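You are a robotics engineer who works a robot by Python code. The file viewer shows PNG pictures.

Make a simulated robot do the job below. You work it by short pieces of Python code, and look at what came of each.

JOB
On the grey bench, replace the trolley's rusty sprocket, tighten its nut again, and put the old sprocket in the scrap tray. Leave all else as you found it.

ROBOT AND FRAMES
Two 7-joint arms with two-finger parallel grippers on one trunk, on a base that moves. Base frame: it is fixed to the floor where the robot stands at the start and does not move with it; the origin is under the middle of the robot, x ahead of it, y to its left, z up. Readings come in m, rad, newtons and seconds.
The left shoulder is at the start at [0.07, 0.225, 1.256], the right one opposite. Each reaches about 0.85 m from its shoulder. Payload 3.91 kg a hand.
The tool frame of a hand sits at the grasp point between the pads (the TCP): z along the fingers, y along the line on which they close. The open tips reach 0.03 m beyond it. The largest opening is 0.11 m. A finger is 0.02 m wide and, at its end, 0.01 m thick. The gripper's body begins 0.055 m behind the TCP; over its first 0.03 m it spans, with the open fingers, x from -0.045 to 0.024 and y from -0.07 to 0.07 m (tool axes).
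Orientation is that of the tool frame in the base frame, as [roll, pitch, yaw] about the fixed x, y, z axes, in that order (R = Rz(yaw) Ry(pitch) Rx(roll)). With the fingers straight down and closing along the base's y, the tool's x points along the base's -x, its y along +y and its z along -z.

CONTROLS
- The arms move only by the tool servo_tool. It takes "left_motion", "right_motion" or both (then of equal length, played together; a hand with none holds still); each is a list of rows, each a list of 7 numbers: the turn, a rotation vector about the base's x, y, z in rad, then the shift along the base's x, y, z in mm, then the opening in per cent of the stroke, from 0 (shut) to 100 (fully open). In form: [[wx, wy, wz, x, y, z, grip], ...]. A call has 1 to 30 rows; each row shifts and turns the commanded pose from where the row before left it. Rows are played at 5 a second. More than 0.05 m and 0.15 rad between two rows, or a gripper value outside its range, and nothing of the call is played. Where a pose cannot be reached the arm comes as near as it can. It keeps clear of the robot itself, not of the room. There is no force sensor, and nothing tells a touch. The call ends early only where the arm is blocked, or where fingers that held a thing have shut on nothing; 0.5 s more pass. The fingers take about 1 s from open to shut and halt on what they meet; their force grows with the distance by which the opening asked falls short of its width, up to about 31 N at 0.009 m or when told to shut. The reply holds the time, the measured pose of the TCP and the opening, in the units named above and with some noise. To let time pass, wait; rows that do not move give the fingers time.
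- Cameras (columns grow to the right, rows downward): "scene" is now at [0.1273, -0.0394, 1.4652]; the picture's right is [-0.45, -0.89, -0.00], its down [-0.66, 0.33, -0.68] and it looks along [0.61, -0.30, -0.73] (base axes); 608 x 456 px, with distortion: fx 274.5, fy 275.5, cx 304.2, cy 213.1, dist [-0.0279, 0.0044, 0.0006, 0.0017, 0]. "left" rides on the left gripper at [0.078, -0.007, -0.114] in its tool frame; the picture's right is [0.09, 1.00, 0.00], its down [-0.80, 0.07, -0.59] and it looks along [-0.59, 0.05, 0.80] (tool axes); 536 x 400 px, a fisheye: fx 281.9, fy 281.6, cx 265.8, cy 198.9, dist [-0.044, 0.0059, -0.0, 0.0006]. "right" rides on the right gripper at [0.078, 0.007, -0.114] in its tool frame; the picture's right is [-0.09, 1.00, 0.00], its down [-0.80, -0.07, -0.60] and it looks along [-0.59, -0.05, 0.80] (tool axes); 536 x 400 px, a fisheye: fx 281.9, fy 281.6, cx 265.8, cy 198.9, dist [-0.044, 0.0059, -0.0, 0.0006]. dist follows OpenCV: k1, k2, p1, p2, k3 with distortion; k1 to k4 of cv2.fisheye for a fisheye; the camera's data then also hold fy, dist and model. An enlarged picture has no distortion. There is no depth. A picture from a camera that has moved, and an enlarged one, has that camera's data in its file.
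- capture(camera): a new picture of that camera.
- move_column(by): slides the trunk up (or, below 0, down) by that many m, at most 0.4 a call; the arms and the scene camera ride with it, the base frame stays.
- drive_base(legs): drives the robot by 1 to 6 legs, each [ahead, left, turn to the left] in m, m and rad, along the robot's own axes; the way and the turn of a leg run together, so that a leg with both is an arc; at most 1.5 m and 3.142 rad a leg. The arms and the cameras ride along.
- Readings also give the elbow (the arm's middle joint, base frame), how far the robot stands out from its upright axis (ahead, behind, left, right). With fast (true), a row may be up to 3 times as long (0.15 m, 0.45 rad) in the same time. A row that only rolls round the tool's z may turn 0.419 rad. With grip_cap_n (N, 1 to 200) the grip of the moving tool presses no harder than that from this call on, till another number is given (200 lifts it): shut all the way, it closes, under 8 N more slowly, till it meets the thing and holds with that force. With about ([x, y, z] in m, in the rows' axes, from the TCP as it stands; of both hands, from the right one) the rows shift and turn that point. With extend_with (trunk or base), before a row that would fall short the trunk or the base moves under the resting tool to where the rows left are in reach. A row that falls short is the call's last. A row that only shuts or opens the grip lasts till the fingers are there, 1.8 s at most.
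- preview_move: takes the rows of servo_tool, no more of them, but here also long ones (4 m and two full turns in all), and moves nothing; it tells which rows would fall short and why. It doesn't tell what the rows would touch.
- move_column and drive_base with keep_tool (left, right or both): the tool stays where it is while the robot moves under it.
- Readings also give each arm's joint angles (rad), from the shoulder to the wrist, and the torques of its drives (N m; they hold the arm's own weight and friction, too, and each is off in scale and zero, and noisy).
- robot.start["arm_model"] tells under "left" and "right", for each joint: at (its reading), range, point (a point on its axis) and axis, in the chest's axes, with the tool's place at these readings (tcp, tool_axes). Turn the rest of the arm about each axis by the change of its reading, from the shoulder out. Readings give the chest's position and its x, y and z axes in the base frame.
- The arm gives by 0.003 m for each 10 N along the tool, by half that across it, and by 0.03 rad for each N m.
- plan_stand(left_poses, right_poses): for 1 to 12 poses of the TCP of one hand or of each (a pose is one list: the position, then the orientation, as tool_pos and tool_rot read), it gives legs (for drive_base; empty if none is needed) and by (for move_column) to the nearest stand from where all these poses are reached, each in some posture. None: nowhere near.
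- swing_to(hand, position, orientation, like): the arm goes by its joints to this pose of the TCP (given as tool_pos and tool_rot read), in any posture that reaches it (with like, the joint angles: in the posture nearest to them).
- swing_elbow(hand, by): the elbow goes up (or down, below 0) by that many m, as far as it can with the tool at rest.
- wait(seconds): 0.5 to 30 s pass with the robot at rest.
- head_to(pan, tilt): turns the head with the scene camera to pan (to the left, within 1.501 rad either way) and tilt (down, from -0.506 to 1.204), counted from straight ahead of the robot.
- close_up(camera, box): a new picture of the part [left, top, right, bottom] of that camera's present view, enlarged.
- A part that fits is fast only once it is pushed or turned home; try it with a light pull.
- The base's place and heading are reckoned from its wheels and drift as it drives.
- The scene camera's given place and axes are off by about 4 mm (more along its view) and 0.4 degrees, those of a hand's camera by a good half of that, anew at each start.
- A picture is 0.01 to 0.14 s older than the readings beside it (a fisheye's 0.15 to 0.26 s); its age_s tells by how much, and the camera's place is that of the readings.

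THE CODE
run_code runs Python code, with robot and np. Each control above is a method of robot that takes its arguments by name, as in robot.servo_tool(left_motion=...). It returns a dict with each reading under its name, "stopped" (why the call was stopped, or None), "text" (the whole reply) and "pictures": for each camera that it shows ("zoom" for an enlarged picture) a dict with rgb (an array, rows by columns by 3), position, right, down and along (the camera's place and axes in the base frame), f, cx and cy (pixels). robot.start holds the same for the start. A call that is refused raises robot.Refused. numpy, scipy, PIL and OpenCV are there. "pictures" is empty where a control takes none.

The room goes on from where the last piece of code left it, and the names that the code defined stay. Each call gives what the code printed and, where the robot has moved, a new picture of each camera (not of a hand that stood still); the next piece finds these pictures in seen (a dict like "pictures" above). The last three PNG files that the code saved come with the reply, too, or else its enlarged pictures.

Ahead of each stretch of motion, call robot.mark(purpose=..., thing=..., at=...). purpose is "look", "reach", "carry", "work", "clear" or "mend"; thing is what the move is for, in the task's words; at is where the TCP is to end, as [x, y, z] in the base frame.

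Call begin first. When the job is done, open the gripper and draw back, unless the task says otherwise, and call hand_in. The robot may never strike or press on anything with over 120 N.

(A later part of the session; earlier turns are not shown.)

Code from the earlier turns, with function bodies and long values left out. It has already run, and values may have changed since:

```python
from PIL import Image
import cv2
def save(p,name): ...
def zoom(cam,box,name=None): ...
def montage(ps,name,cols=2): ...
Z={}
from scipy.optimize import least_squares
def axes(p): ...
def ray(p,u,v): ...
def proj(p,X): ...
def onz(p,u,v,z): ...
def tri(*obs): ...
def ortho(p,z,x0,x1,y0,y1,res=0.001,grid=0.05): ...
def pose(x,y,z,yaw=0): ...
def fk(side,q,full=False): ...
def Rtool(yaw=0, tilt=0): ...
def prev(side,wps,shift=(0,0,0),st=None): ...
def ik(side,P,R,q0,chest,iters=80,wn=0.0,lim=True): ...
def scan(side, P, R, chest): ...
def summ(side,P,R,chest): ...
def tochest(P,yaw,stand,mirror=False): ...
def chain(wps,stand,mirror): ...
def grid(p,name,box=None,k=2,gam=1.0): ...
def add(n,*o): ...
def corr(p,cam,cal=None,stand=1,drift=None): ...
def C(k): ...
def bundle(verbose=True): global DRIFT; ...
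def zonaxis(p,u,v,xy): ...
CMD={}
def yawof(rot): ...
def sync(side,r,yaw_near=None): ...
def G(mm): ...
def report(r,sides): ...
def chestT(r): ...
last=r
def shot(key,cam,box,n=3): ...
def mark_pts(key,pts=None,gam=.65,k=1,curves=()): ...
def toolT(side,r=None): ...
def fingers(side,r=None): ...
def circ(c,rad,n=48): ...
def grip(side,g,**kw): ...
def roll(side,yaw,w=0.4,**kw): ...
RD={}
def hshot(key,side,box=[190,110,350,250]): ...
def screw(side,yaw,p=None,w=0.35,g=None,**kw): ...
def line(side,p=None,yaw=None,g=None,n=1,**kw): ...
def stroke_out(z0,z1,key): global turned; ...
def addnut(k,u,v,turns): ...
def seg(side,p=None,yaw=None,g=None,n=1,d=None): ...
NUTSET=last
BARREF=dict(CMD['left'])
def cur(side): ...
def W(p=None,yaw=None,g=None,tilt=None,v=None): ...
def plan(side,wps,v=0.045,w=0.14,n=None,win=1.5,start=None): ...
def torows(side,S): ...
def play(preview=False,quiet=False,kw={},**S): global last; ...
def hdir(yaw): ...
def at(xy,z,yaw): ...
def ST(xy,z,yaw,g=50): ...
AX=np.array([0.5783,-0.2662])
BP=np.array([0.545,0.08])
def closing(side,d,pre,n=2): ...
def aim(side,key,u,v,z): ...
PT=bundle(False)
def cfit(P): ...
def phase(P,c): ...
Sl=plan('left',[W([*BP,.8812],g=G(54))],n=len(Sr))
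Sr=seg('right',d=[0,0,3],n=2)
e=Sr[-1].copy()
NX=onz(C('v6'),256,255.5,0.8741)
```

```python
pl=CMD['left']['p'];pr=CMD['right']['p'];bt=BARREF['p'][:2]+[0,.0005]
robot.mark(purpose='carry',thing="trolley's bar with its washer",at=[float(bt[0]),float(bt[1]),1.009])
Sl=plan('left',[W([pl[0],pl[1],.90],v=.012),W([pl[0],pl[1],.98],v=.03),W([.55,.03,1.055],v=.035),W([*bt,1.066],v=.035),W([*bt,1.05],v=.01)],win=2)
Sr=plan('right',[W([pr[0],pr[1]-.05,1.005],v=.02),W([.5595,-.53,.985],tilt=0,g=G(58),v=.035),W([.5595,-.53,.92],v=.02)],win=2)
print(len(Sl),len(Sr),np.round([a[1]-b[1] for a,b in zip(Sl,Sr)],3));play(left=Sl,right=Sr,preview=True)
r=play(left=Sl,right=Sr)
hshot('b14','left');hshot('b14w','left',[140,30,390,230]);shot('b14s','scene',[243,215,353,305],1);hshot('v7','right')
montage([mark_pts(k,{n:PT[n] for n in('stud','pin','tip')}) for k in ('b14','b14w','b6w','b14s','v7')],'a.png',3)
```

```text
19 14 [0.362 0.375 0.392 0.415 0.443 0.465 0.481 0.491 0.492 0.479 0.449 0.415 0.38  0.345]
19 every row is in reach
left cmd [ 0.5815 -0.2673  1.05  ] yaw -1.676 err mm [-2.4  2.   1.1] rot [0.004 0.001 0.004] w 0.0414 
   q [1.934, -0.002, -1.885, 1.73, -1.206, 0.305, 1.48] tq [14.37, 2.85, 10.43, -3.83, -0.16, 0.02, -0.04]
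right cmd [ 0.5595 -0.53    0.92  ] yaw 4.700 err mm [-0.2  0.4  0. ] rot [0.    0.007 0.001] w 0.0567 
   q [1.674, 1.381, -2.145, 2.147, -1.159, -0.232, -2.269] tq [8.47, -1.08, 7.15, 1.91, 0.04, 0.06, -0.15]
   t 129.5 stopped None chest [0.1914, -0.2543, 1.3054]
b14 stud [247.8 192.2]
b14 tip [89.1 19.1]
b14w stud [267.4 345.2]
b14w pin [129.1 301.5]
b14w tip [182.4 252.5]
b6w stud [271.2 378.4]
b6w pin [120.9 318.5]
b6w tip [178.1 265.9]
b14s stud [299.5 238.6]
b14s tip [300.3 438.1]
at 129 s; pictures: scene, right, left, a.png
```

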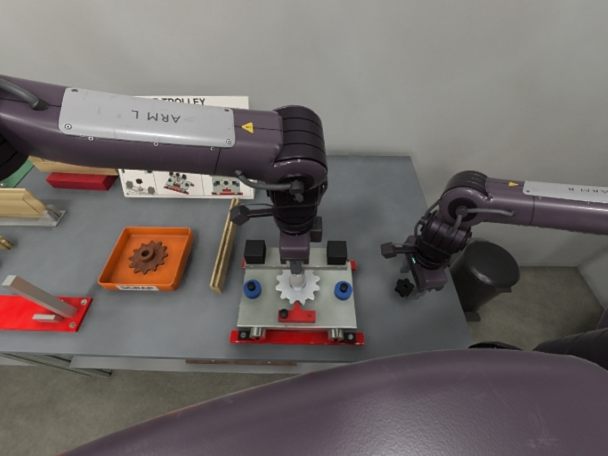

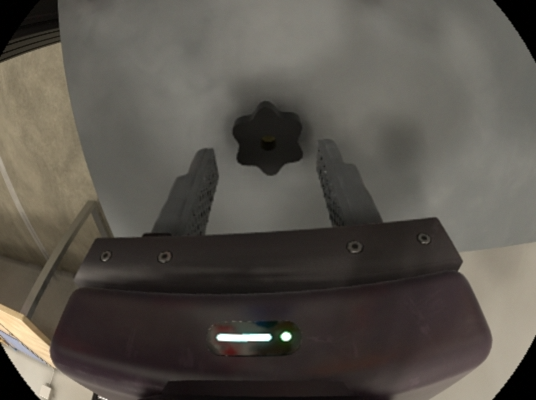

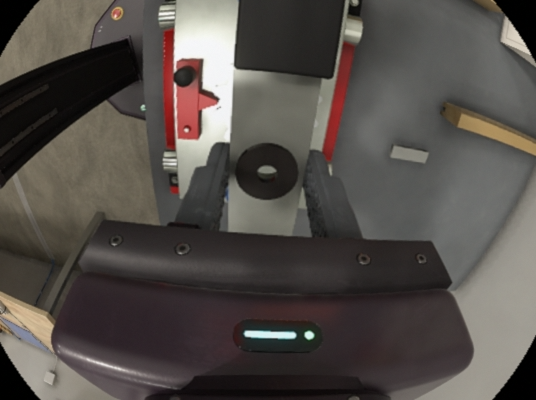

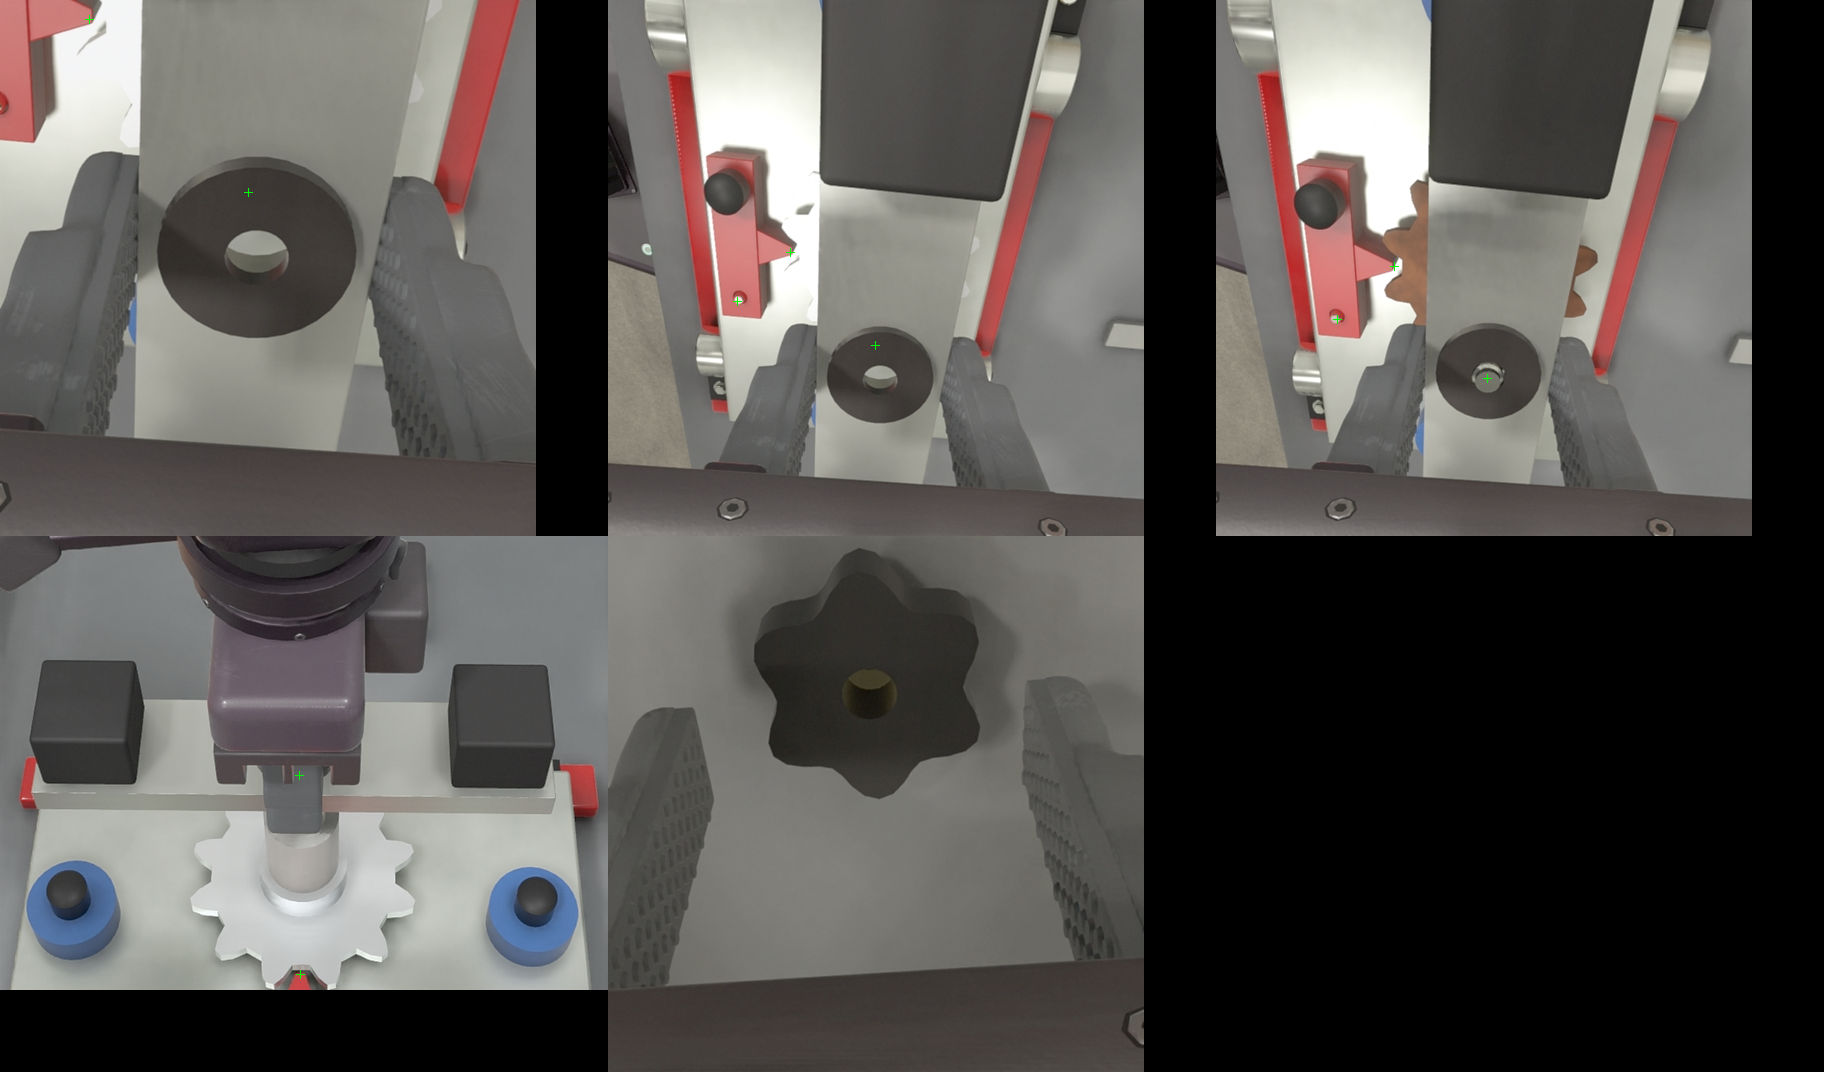

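```python
X=onz(C('v7'),261.5,158,.8741);print(X,last['right_tool_pos'])
nxy=CMD['right']['p'][:2]+(X[:2]-np.array(last['right_tool_pos'])[:2]);print(nxy)
Sl=plan('left',[W([*bt,1.035],v=.005)]);Sr=plan('right',[W([*nxy,.8862],g=G(52))],n=len(Sl))
r=play(left=Sl,right=Sr)
hshot('b15','left');hshot('b15c','left',[242,147,292,197]);hshot('b15w','left',[140,30,390,230]);hshot('v8','right')
montage([mark_pts(k,{n:PT[n] for n in('stud','pin','tip')}) for k in ('b15','b15c','b15w','v8','v4')],'a.png',3)
```

```text
[ 0.5602 -0.5286  0.8741] [0.5593, -0.5296, 0.92]
[ 0.5604 -0.529 ]
left cmd [ 0.5815 -0.2673  1.035 ] yaw -1.676 err mm [-3.6  2.3  1.4] rot [0.003 0.002 0.001] w 0.0414 
   q [1.902, -0.012, -1.908, 1.721, -1.189, 0.276, 1.478] tq [14.17, 2.33, 9.75, -3.57, -0.16, 0.09, -0.04]
right cmd [ 0.5604 -0.529   0.8862] yaw 4.700 err mm [-0.4  0.2  1.3] rot [ 0.     0.003 -0.002] w 0.0519 
   q [1.59, 1.326, -2.173, 2.084, -1.049, -0.271, -2.295] tq [8.76, -0.23, 6.8, 1.86, 0.07, 0.06, -0.07]
   t 130.8 stopped None chest [0.1913, -0.2544, 1.3054]
b15 stud [249.  227.2]
b15 tip [80.4 32.7]
b15c stud [250.7 219.3]
b15w stud [268. 364.]
b15w pin [121.7 311.3]
b15w tip [177.7 259.8]
at 131 s; pictures: scene, right, left, a.png
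```

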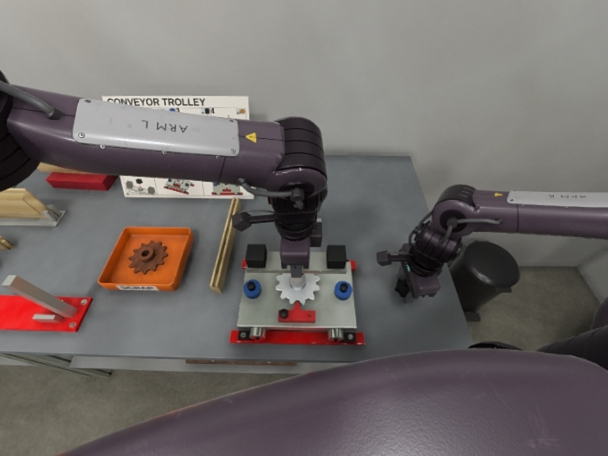

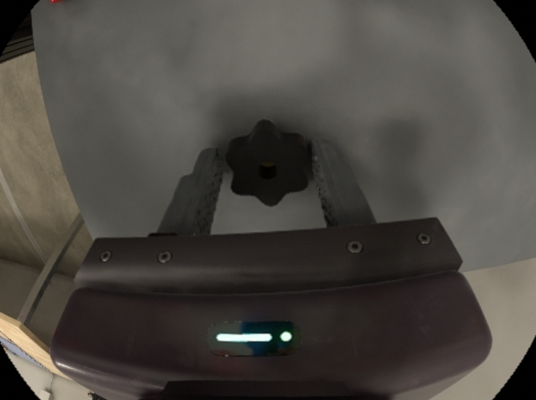

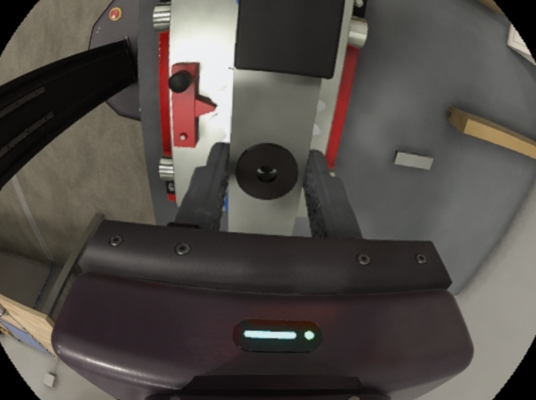

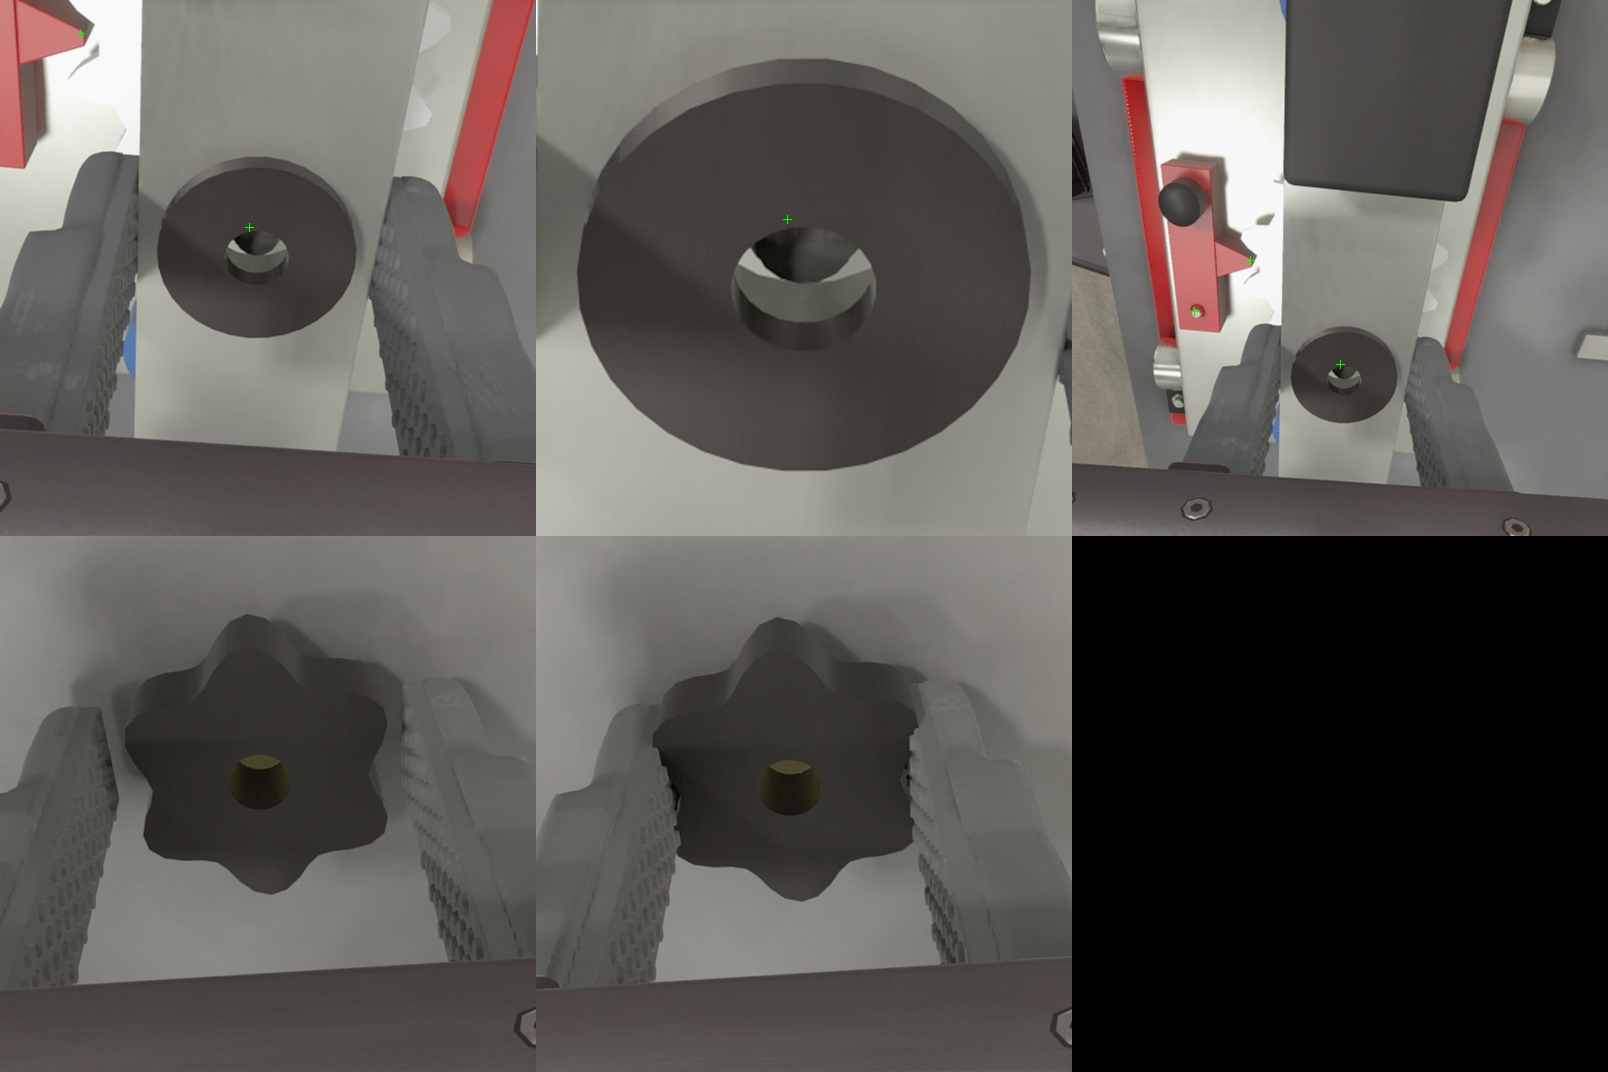

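```python
shot('b15s','scene',[243,225,353,305],1)
Image.fromarray(np.vstack([grid(Z['b6s'],None,[0,100,608,400],gam=.8),grid(Z['b15s'],None,[0,100,608,400],gam=.8)])).save('a.png')
def cubes(k):
    g=cv2.cvtColor(Z[k]['rgb'],cv2.COLOR_RGB2GRAY); m=cv2.morphologyEx((g<62).astype(np.uint8),cv2.MORPH_OPEN,np.ones((15,15),np.uint8))
    n,lab,stt,cen=cv2.connectedComponentsWithStats(m); return [(stt[i],cen[i]) for i in range(1,n) if stt[i,4]>1000]
for k in ('b4s','b6s','b15s'): print(k,*cubes(k),sep='\n  ')
```

```text
b4s
  (array([    0,     0,   434,   166, 40441], dtype=int32), array([268.5702,  65.0378]))
  (array([   30,   148,   115,   128, 13390], dtype=int32), array([ 87.8901, 211.7394]))
  (array([  457,   154,   107,   127, 12963], dtype=int32), array([508.8991, 217.2074]))
  (array([ 221,  210,  147,   72, 8101], dtype=int32), array([300.5027, 240.4   ]))
  (array([ 182,  303,  207,   77, 8655], dtype=int32), array([267.629 , 338.6117]))
  (array([  24,  312,   63,   62, 3285], dtype=int32), array([ 56.6216, 342.3023]))
  (array([ 528,  324,   51,   54, 2210], dtype=int32), array([553.9566, 350.4186]))
b6s
  (array([   0,    0,   53,   56, 2214], dtype=int32), array([21.8428, 22.7023]))
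  (array([  180,     0,   254,   142, 28210], dtype=int32), array([319.0043,  59.9826]))
  (array([   19,   126,   119,   131, 14136], dtype=int32), array([ 79.1269, 191.4497]))
  (array([  457,   132,   111,   131, 13689], dtype=int32), array([511.1531, 197.2848]))
  (array([ 213,  186,  152,   74, 8031], dtype=int32), array([299.4683, 215.5306]))
  (array([ 183,  285,  143,   97, 7851], dtype=int32), array([237.7835, 334.2611]))
  (array([ 340,  287,   80,   49, 2366], dtype=int32), array([370.8145, 304.47  ]))
  (array([  24,  319,   61,   57, 2761], dtype=int32), array([ 53.3593, 347.9649]))
  (array([ 529,  326,   50,   54, 2190], dtype=int32), array([554.363 , 352.6804]))
b15s
  (array([   0,    0,   48,   37, 1226], dtype=int32), array([18.8002, 13.7602]))
  (array([  179,     0,   258,   134, 26791], dtype=int32), array([319.2681,  56.0592]))
  (array([   14,   111,   120,   133, 14646], dtype=int32), array([ 74.8465, 176.8593]))
  (array([  459,   116,   114,   133, 14182], dtype=int32), array([514.2577, 181.6608]))
  (array([ 212,  171,  155,   77, 8667], dtype=int32), array([299.0195, 201.7803]))
  (array([  23,  317,   59,   59, 2852], dtype=int32), array([ 51.6241, 347.2244]))
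  (array([ 530,  324,   50,   55, 2206], dtype=int32), array([555.4329, 350.9519]))
at 131 s; pictures: a.png
```

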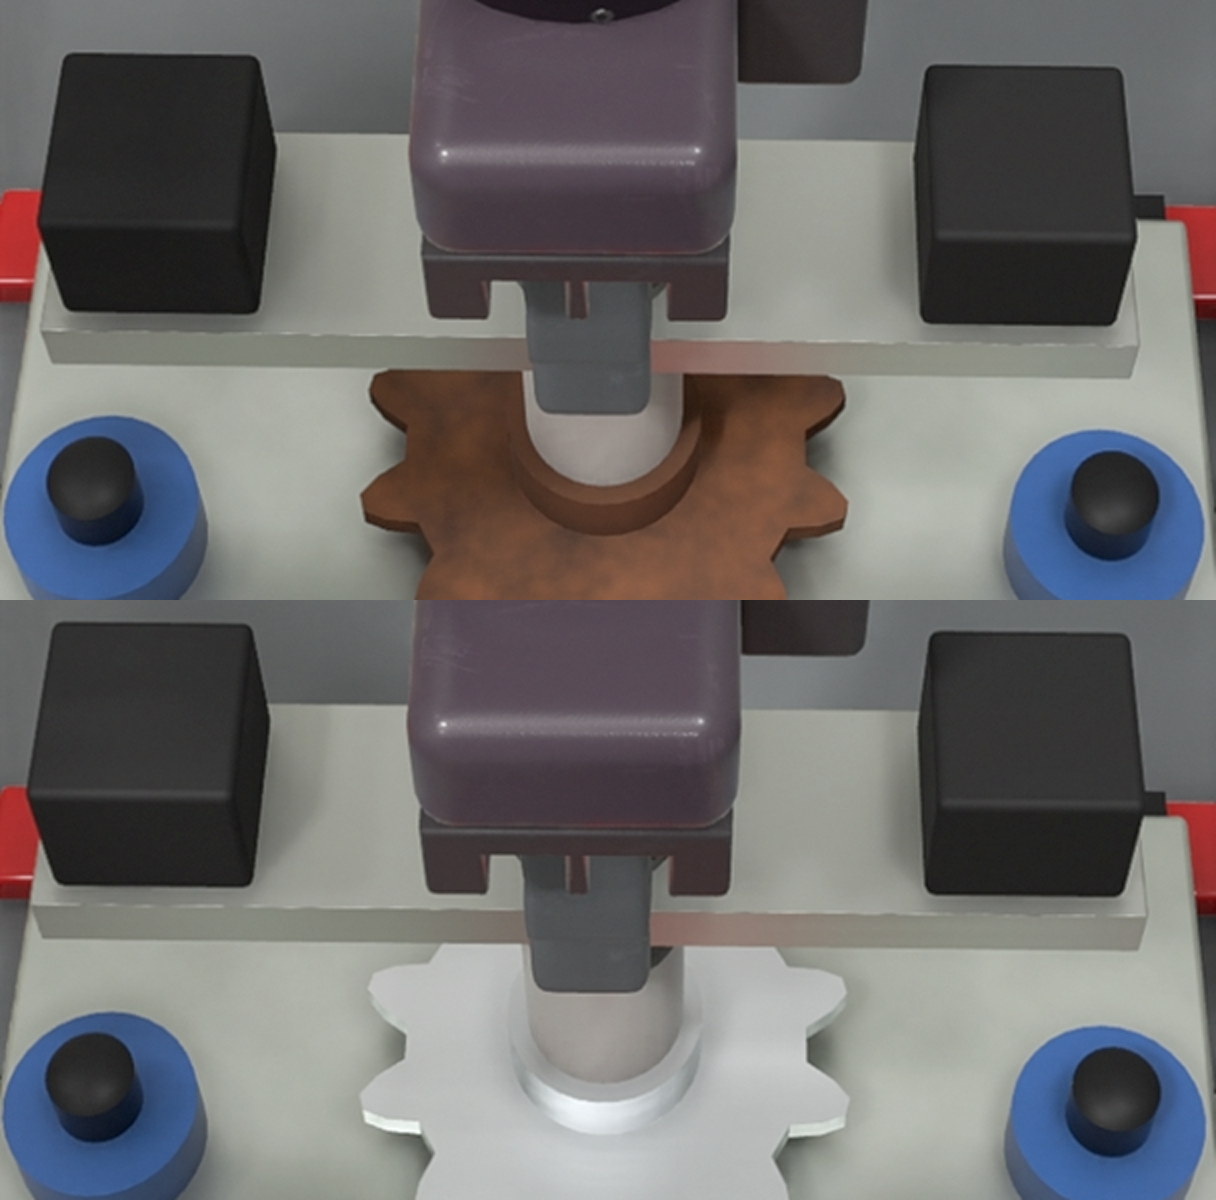

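```python
Sl=plan('left',[W([*bt,1.023],v=.003)]);Sr=closing('right',[1.0,0,-1.3],48,n=len(Sl)-1)
r=play(left=Sl,right=Sr)
hshot('b16','left');hshot('v9','right')
montage([mark_pts(k,{}) for k in ('b16','b6','v9')],'a.png',3)
```

```text
left cmd [ 0.5815 -0.2673  1.023 ] yaw -1.676 err mm [-3.7  1.9  0.8] rot [0.003 0.002 0.001] w 0.0414 
   q [1.878, -0.019, -1.925, 1.714, -1.175, 0.251, 1.477] tq [15.17, 2.88, 9.8, -3.44, -0.17, -0.03, 0.01]
right cmd [ 0.5614 -0.529   0.8849] yaw 4.700 err mm [-0.9 -0.4  1.6] rot [0.002 0.01  0.001] w 0.0396 
   q [1.583, 1.319, -2.173, 2.072, -1.042, -0.264, -2.302] tq [9.1, 0.07, 6.97, 2.1, 0.09, 0.04, -0.14]
   t 133.2 stopped None chest [0.1914, -0.2544, 1.3054]
at 133 s; pictures: scene, right, left, a.png
```

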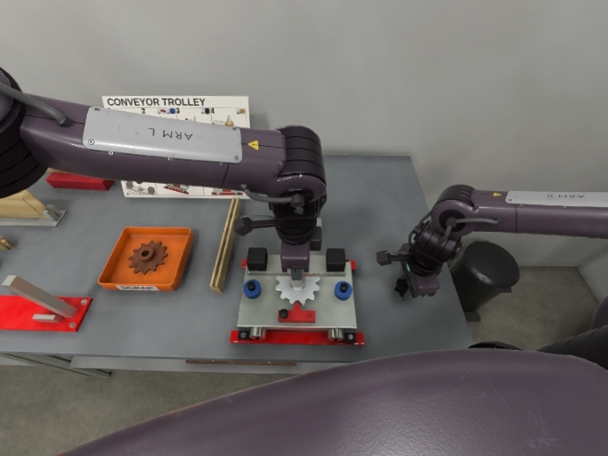

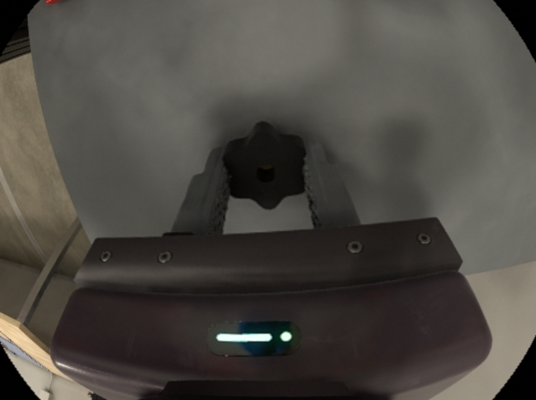

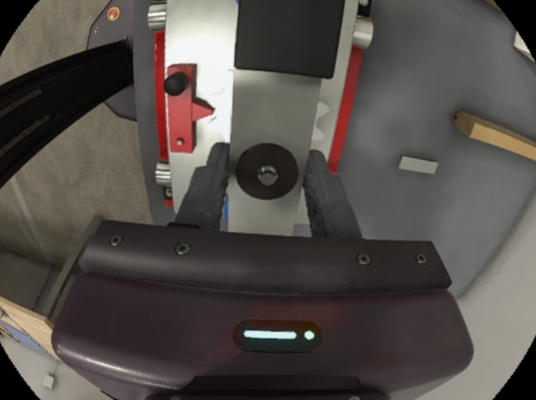

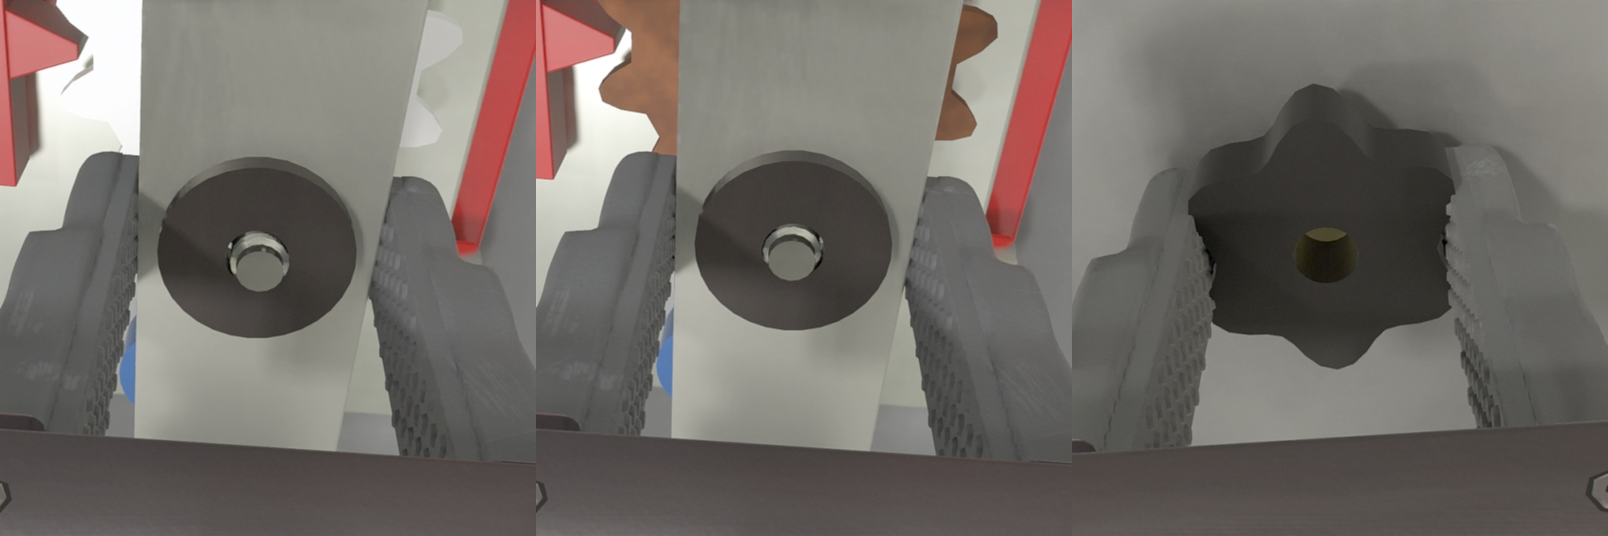

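```python
r=play(left=plan('left',[W([bt[0]+.0004,bt[1],1.0035],v=.004)]))
hshot('b17','left');shot('b17s','scene',[243,225,353,305],1)
print(*cubes('b17s'),sep='\n')
montage([mark_pts(k,{}) for k in ('b17','b5','b17s','b4s')],'a.png',2)
```

```text
left cmd [ 0.5819 -0.2673  1.0035] yaw -1.676 err mm [-2.7  1.5  5.6] rot [0.001 0.    0.001] w 0.0414 
   q [1.848, -0.03, -1.948, 1.695, -1.157, 0.227, 1.466] tq [11.18, 1.86, 5.38, -2.79, -0.46, -0.35, -0.12]
   t 134.8 stopped None chest [0.1901, -0.2543, 1.3044]
(array([    0,     0,   432,   167, 41921], dtype=int32), array([267.019 ,  66.6674]))
(array([   28,   147,   114,   127, 13415], dtype=int32), array([ 85.5549, 209.9942]))
(array([  455,   151,   107,   127, 12989], dtype=int32), array([507.0745, 214.0869]))
(array([ 221,  212,  143,   71, 6872], dtype=int32), array([299.376 , 238.4387]))
(array([  23,  306,   62,   69, 3644], dtype=int32), array([ 54.7662, 340.7012]))
(array([ 528,  323,   50,   54, 2216], dtype=int32), array([553.4269, 349.4395]))
at 135 s; pictures: scene, left, a.png
```

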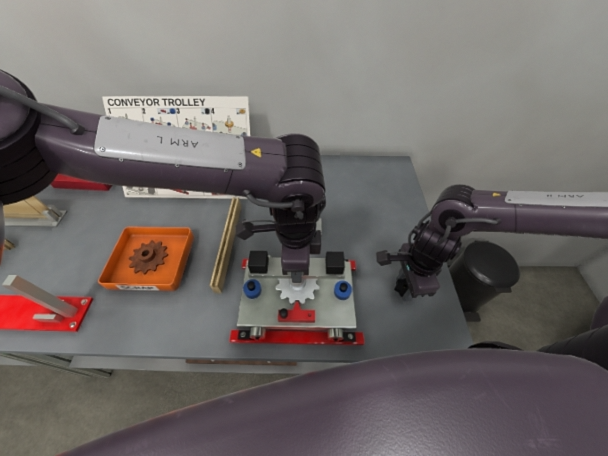

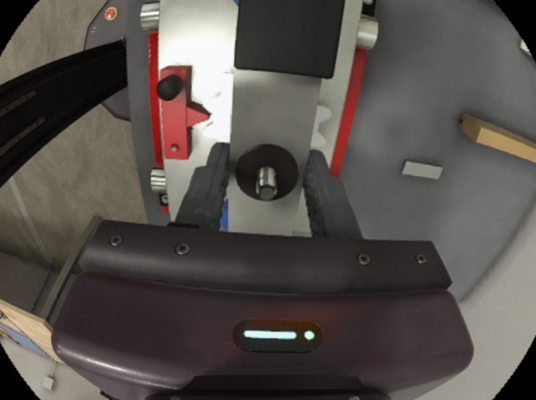

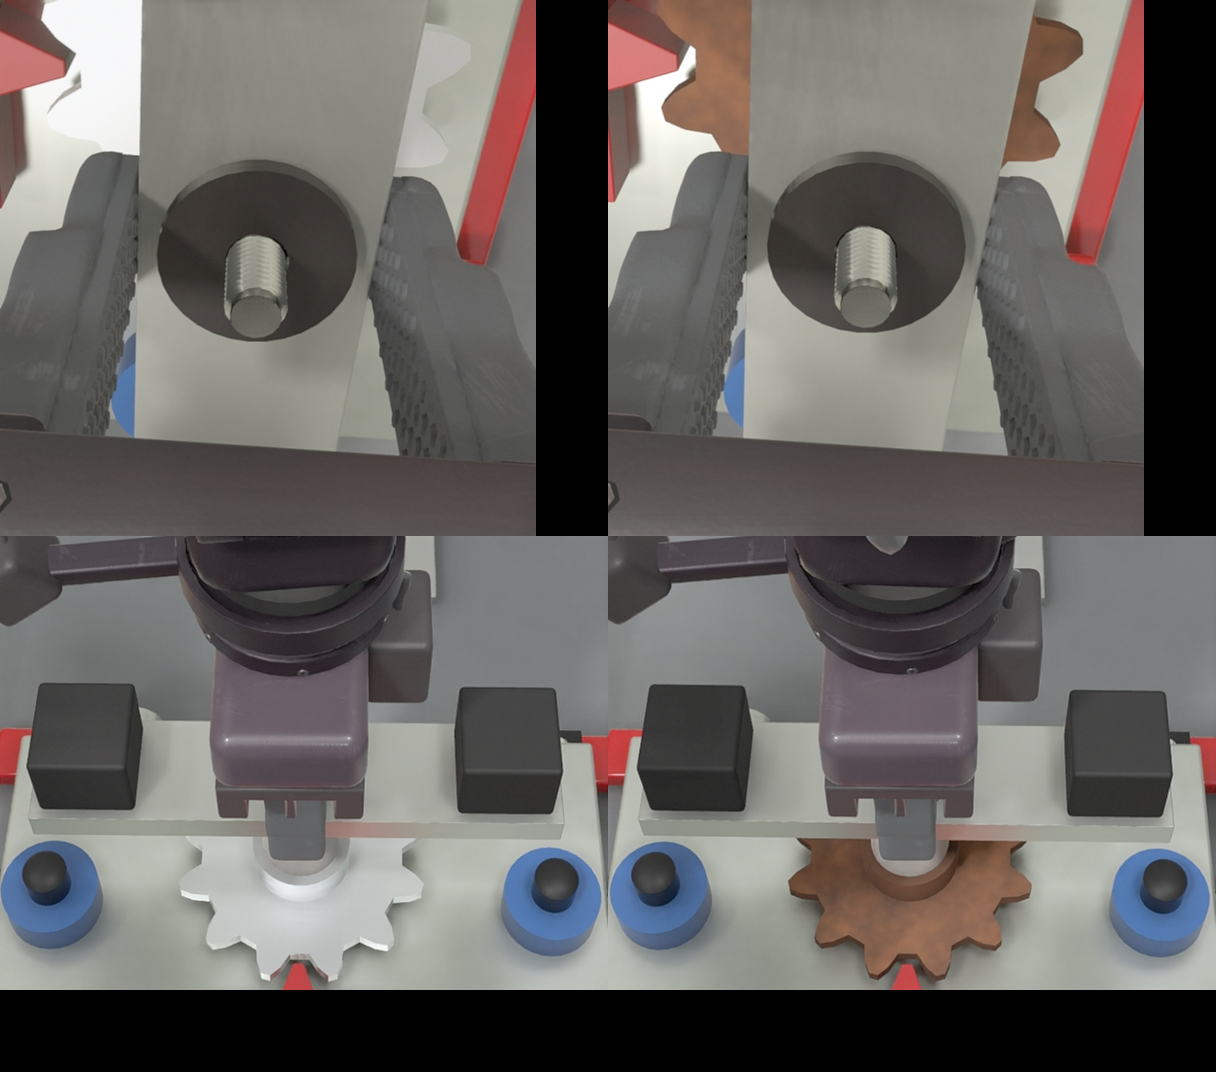

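```python
robot.mark(purpose='clear',thing="trolley's bar with its washer",at=[.58,-.01,1.07])
Sl=seg('left',d=[0,0,4],n=1); e=Sl[-1].copy(); e[4]=G(60); Sl.append(e)
r=play(left=Sl,quiet=True); assert r['left_gripper_width']>0.055
pl=CMD['left']['p'];pr=CMD['right']['p'];nt=np.array([.5780,-.2658])
robot.mark(purpose='carry',thing="trolley's nut",at=[.578,-.2658,1.04])
Sl=plan('left',[W([pl[0],pl[1],1.085],v=.022),W([.58,-.10,1.085],yaw=-1.15),W([.58,-.005,1.065],yaw=-0.2)],win=2)
Sr=plan('right',[W([pr[0],pr[1],.91],v=.012),W([pr[0],pr[1],1.04],yaw=4.9,v=.028),W([.563,-.45,1.085],yaw=5.3,v=.03),W([*nt,1.085],yaw=6.15,v=.03),W([*nt,1.059],yaw=6.2,v=.012)],win=2)
print(len(Sl),len(Sr),np.round([a[1]-b[1] for a,b in zip(Sl,Sr)],3));play(left=Sl,right=Sr,preview=True)
r=play(left=Sl,right=Sr)
hshot('x1','right');hshot('x1w','right',[180,0,360,200]);shot('x1s','scene',[262,235,332,288],1)
u,v=proj(corr(robot.capture(camera='left')['pictures']['left'],'left'),PT['stud'])[0];LBOX=[max(0,int(u-30)),int(v-35),int(u+30),int(v+35)];print(LBOX);hshot('x1l','left',LBOX)
montage([mark_pts(k,{n:PT[n] for n in('stud','pin','tip','wash')}) for k in ('x1','x1w','x1s','x1l')],'a.png',2)
```

```text
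17 21 [0.262 0.262 0.262 0.263 0.278 0.313 0.355 0.391 0.404 0.398 0.385 0.371 0.356 0.341 0.325 0.306 0.282]
21 every row is in reach
left cmd [ 0.58  -0.005  1.065] yaw -0.200 err mm [-3.9  1.  -0.3] rot [-0.004  0.003  0.003] w 0.0598 
   q [2.063, 0.787, -2.079, 2.056, -1.281, 0.232, 2.44] tq [12.24, -3.24, 8.74, -3.14, -0.09, 0.12, 0.01]
right cmd [ 0.578  -0.2658  1.059 ] yaw 6.200 err mm [0.9 0.  1.6] rot [-0.003  0.001 -0.003] w 0.0396 
   q [2.073, 0.428, -2.033, 2.087, -1.145, 0.278, -2.864] tq [14.83, 0.65, 7.46, -1.94, -0.04, 0.04, -0.08]
   t 141.2 stopped None chest [0.1912, -0.2522, 1.3057]
[0, 150, 46, 220]
x1 stud [260.5 159.3]
x1 wash [259.3 126.4]
x1w stud [260.3 420. ]
x1w pin [169.4 122.4]
x1w tip [253.7 206.7]
x1w wash [259.5 398.6]
x1s stud [314.8 235.3]
x1s wash [316.9 267.7]
x1l stud [236.8 277.9]
x1l wash [328.7 232.2]
at 141 s; pictures: scene, right, left, a.png
```

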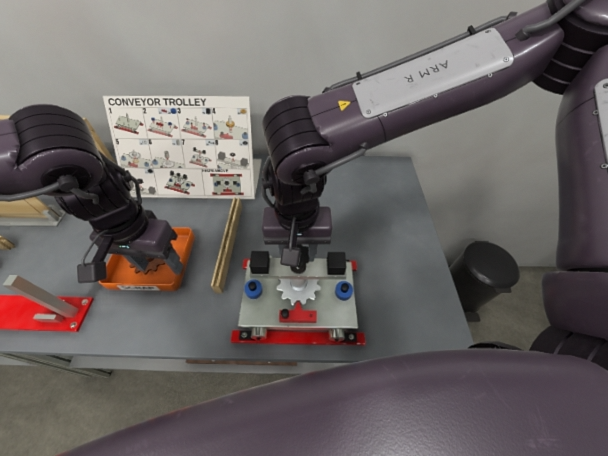

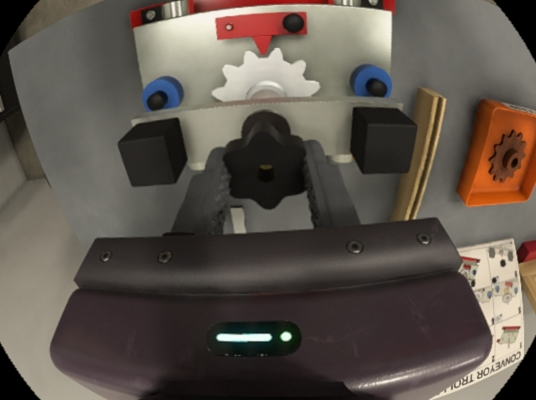

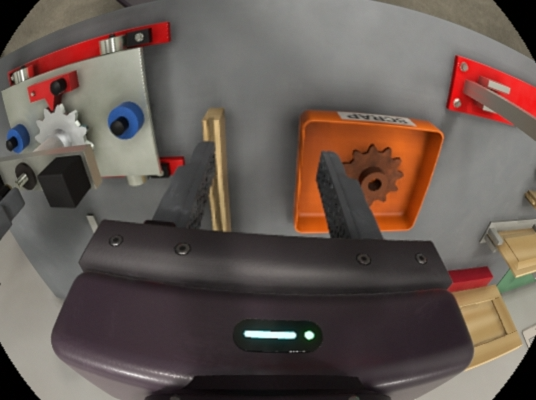

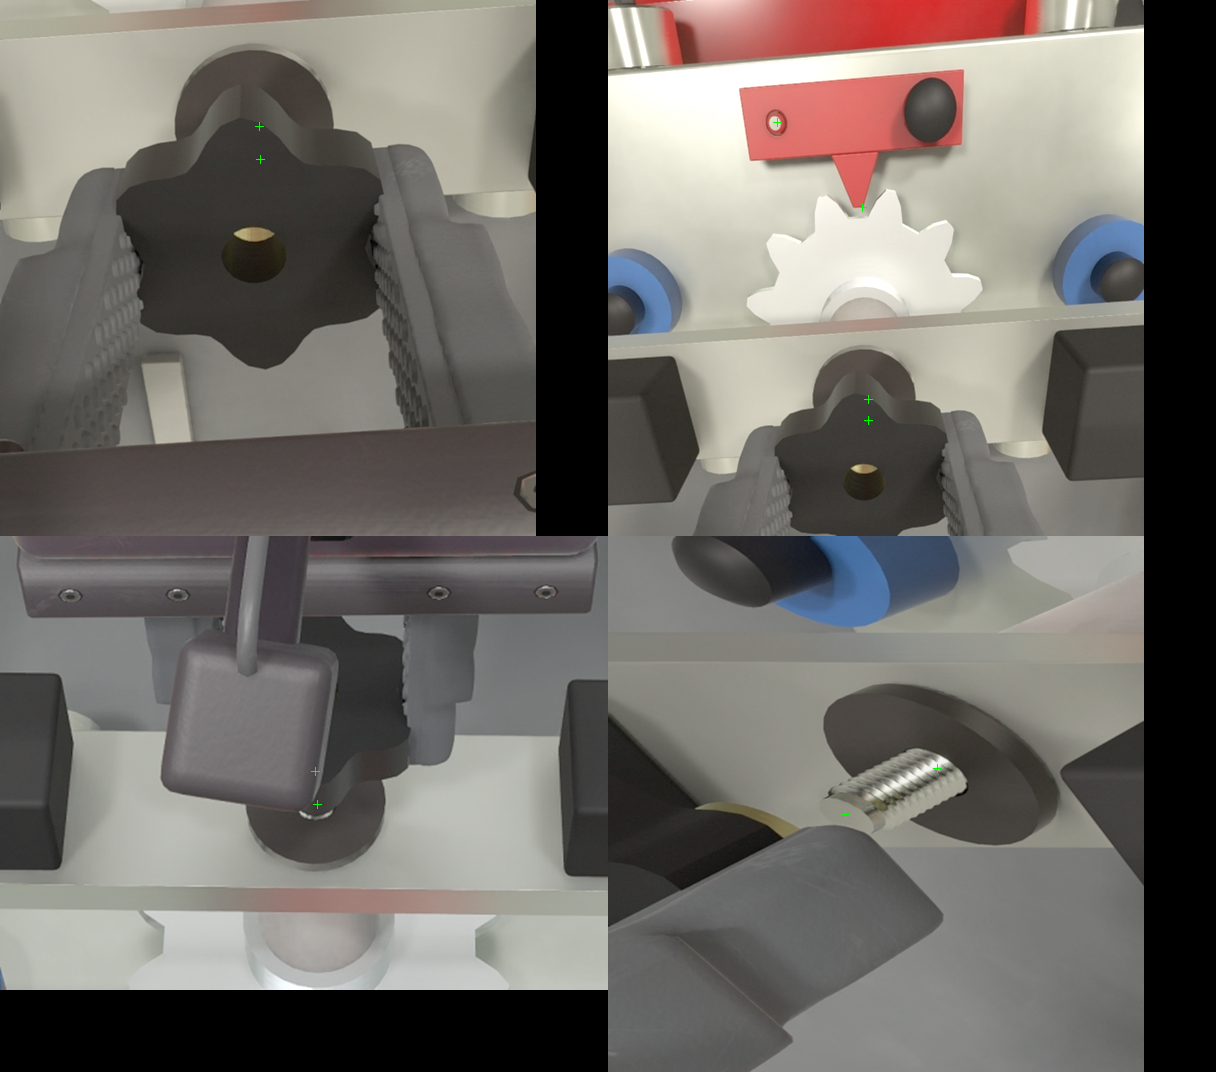

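```python
def nutoff(key,nut,wedge):
    zt=RD[key]['right_tool_pos'][2];p=C(key)
    N=onz(p,*nut,zt-.0125); c,rad=cfit([onz(p,*a,.9935) for a in wedge]); return (c-N[:2])*1000,rad
def wedges(key):
    g=cv2.GaussianBlur(cv2.cvtColor(Z[key]['rgb'],cv2.COLOR_RGB2GRAY).astype(np.float32),(0,0),0.8);p=C(key);out=[]
    yaw=yawof(RD[key]['right_tool_rot'])
    for a in np.radians(np.r_[-70:-14:5,15:71:5]):
        rr=np.linspace(.0135,.0195,61);dirv=np.array([-np.cos(yaw+a),-np.sin(yaw+a),0]);uv=proj(p,np.r_[AX,.9935]+np.outer(rr,dirv)).astype(np.float32)
        pr=cv2.remap(g,uv[None,:,0].copy(),uv[None,:,1].copy(),cv2.INTER_LINEAR)[0]
        k=np.argmax(pr>pr[:5].mean()+14)
        if k>0: out.append(uv[k])
    return out
ims=[]
for key,nut in (('u4b',(253.5,255.5)),('u5b',(254,251.5)),('x1',(254,254.5))):
    w=wedges(key);print(key,len(w),nutoff(key,nut,w),RD[key]['right_tool_pos'])
    im=grid(Z[key],None,[130,20,380,300],k=2,gam=.7).copy()
    for a in w: cv2.circle(im,(int((a[0]-130)*2),int((a[1]-20)*2)),2,(0,255,0),-1)
    ims.append(im)
montage(ims,'a.png',3)
```

```text
u4b 22 (array([ 1.5409, -0.5564]), np.float64(0.01862712713636386)) [0.579, -0.2659, 1.0362]
u5b 23 (array([-0.0365, -0.5988]), np.float64(0.016467131304107072)) [0.5793, -0.266, 1.0413]
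x1 24 (array([ 1.4022, -0.8063]), np.float64(0.01704693947267405)) [0.5789, -0.2658, 1.0606]
at 141 s; pictures: a.png
```

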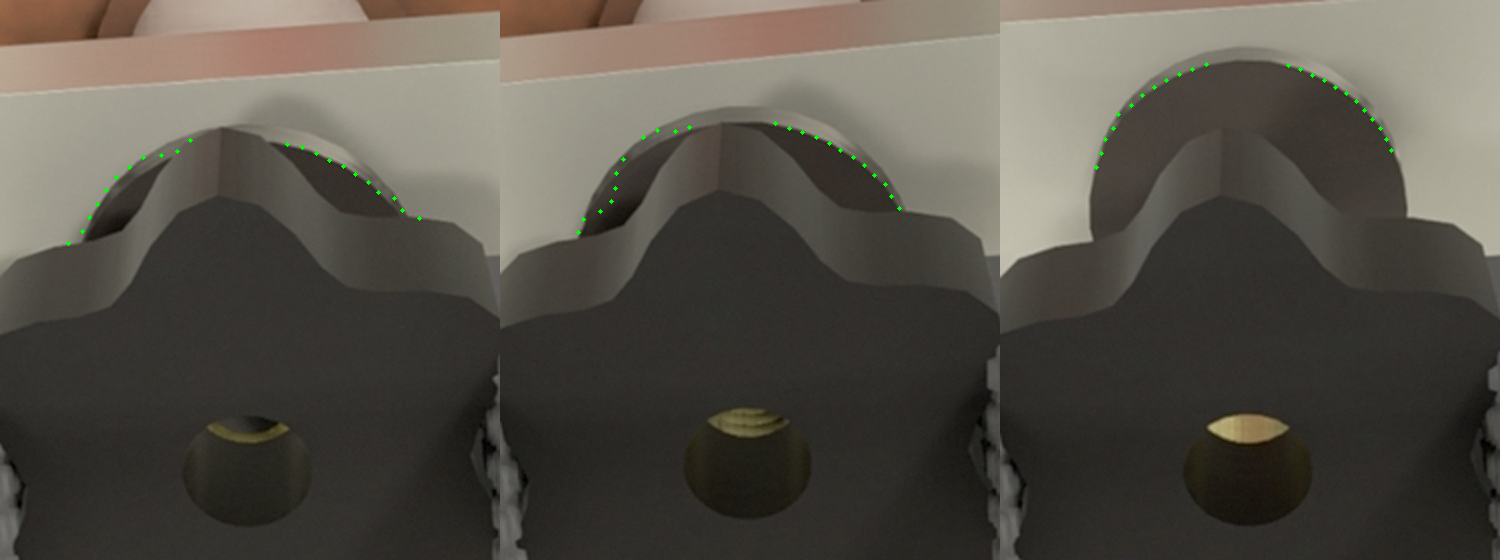

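```python
def nutoff2(key,nut=(254,254.5)):
    zt=RD[key]['right_tool_pos'][2];p=C(key);N=onz(p,*nut,zt-.0125);P=np.array([onz(p,*a,.9935)[:2] for a in wedges(key)])
    c=least_squares(lambda c:np.linalg.norm(P-c,axis=1)-.0168,AX,loss='cauchy',f_scale=.0002).x; return (c-N[:2])*1000
print([nutoff2(k,n) for k,n in (('u4b',(253.5,255.5)),('u5b',(254,251.5)),('x1',(254,254.5)))])
nt=nt+[.0006,-.0003]
r=play(right=plan('right',[W([*nt,1.0535],v=.003)]))
hshot('x2','right');hshot('x2l','left',LBOX);print(nutoff2('x2'))
montage([mark_pts(k,{}) for k in ('x2','x2l')],'a.png',2)
```

```text
[array([-0.5613, -0.6421]), array([ 0.4053, -0.8328]), array([ 1.118 , -0.7331])]
right cmd [ 0.5786 -0.2661  1.0535] yaw 6.200 err mm [ 0.  -1.1  2.1] rot [-0.003  0.001 -0.003] w 0.0396 
   q [2.061, 0.426, -2.042, 2.086, -1.138, 0.262, -2.864] tq [14.13, 1.11, 7.48, -1.8, 0.11, -0.02, -0.09]
   t 142.3 stopped None chest [0.1911, -0.2519, 1.3057]
[1.3148 0.4487]
at 142 s; pictures: scene, right, a.png
```

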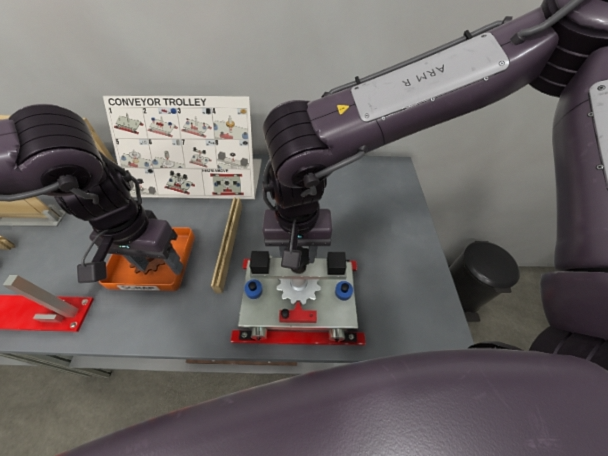

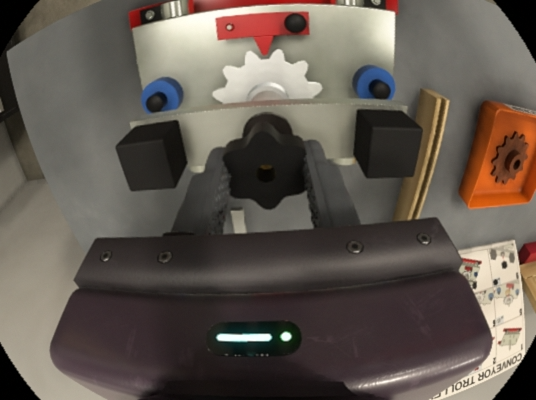

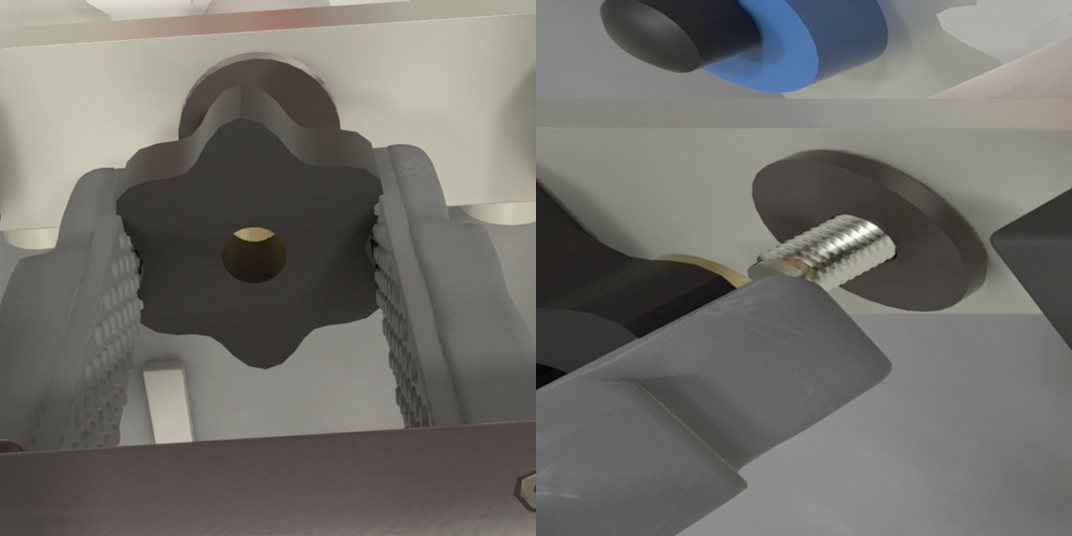

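```python
nt=nt+[.0011,.0009]
r=play(right=plan('right',[W([*nt,1.0475],v=.003)]))
hshot('x3','right');hshot('x3l','left',LBOX);print(nutoff2('x3'))
montage([mark_pts(k,{}) for k in ('x3','x3l')],'a.png',2)
```

```text
right cmd [ 0.5797 -0.2652  1.0475] yaw 6.200 err mm [ 0.3 -1.1  2.6] rot [-0.003  0.001 -0.003] w 0.0396 
   q [2.049, 0.419, -2.049, 2.077, -1.131, 0.25, -2.868] tq [14.02, 0.22, 7.94, -1.88, 0.07, 0.01, -0.09]
   t 143.2 stopped None chest [0.1913, -0.2519, 1.3057]
[-0.3074 -0.5483]
at 143 s; pictures: scene, right, a.png
```

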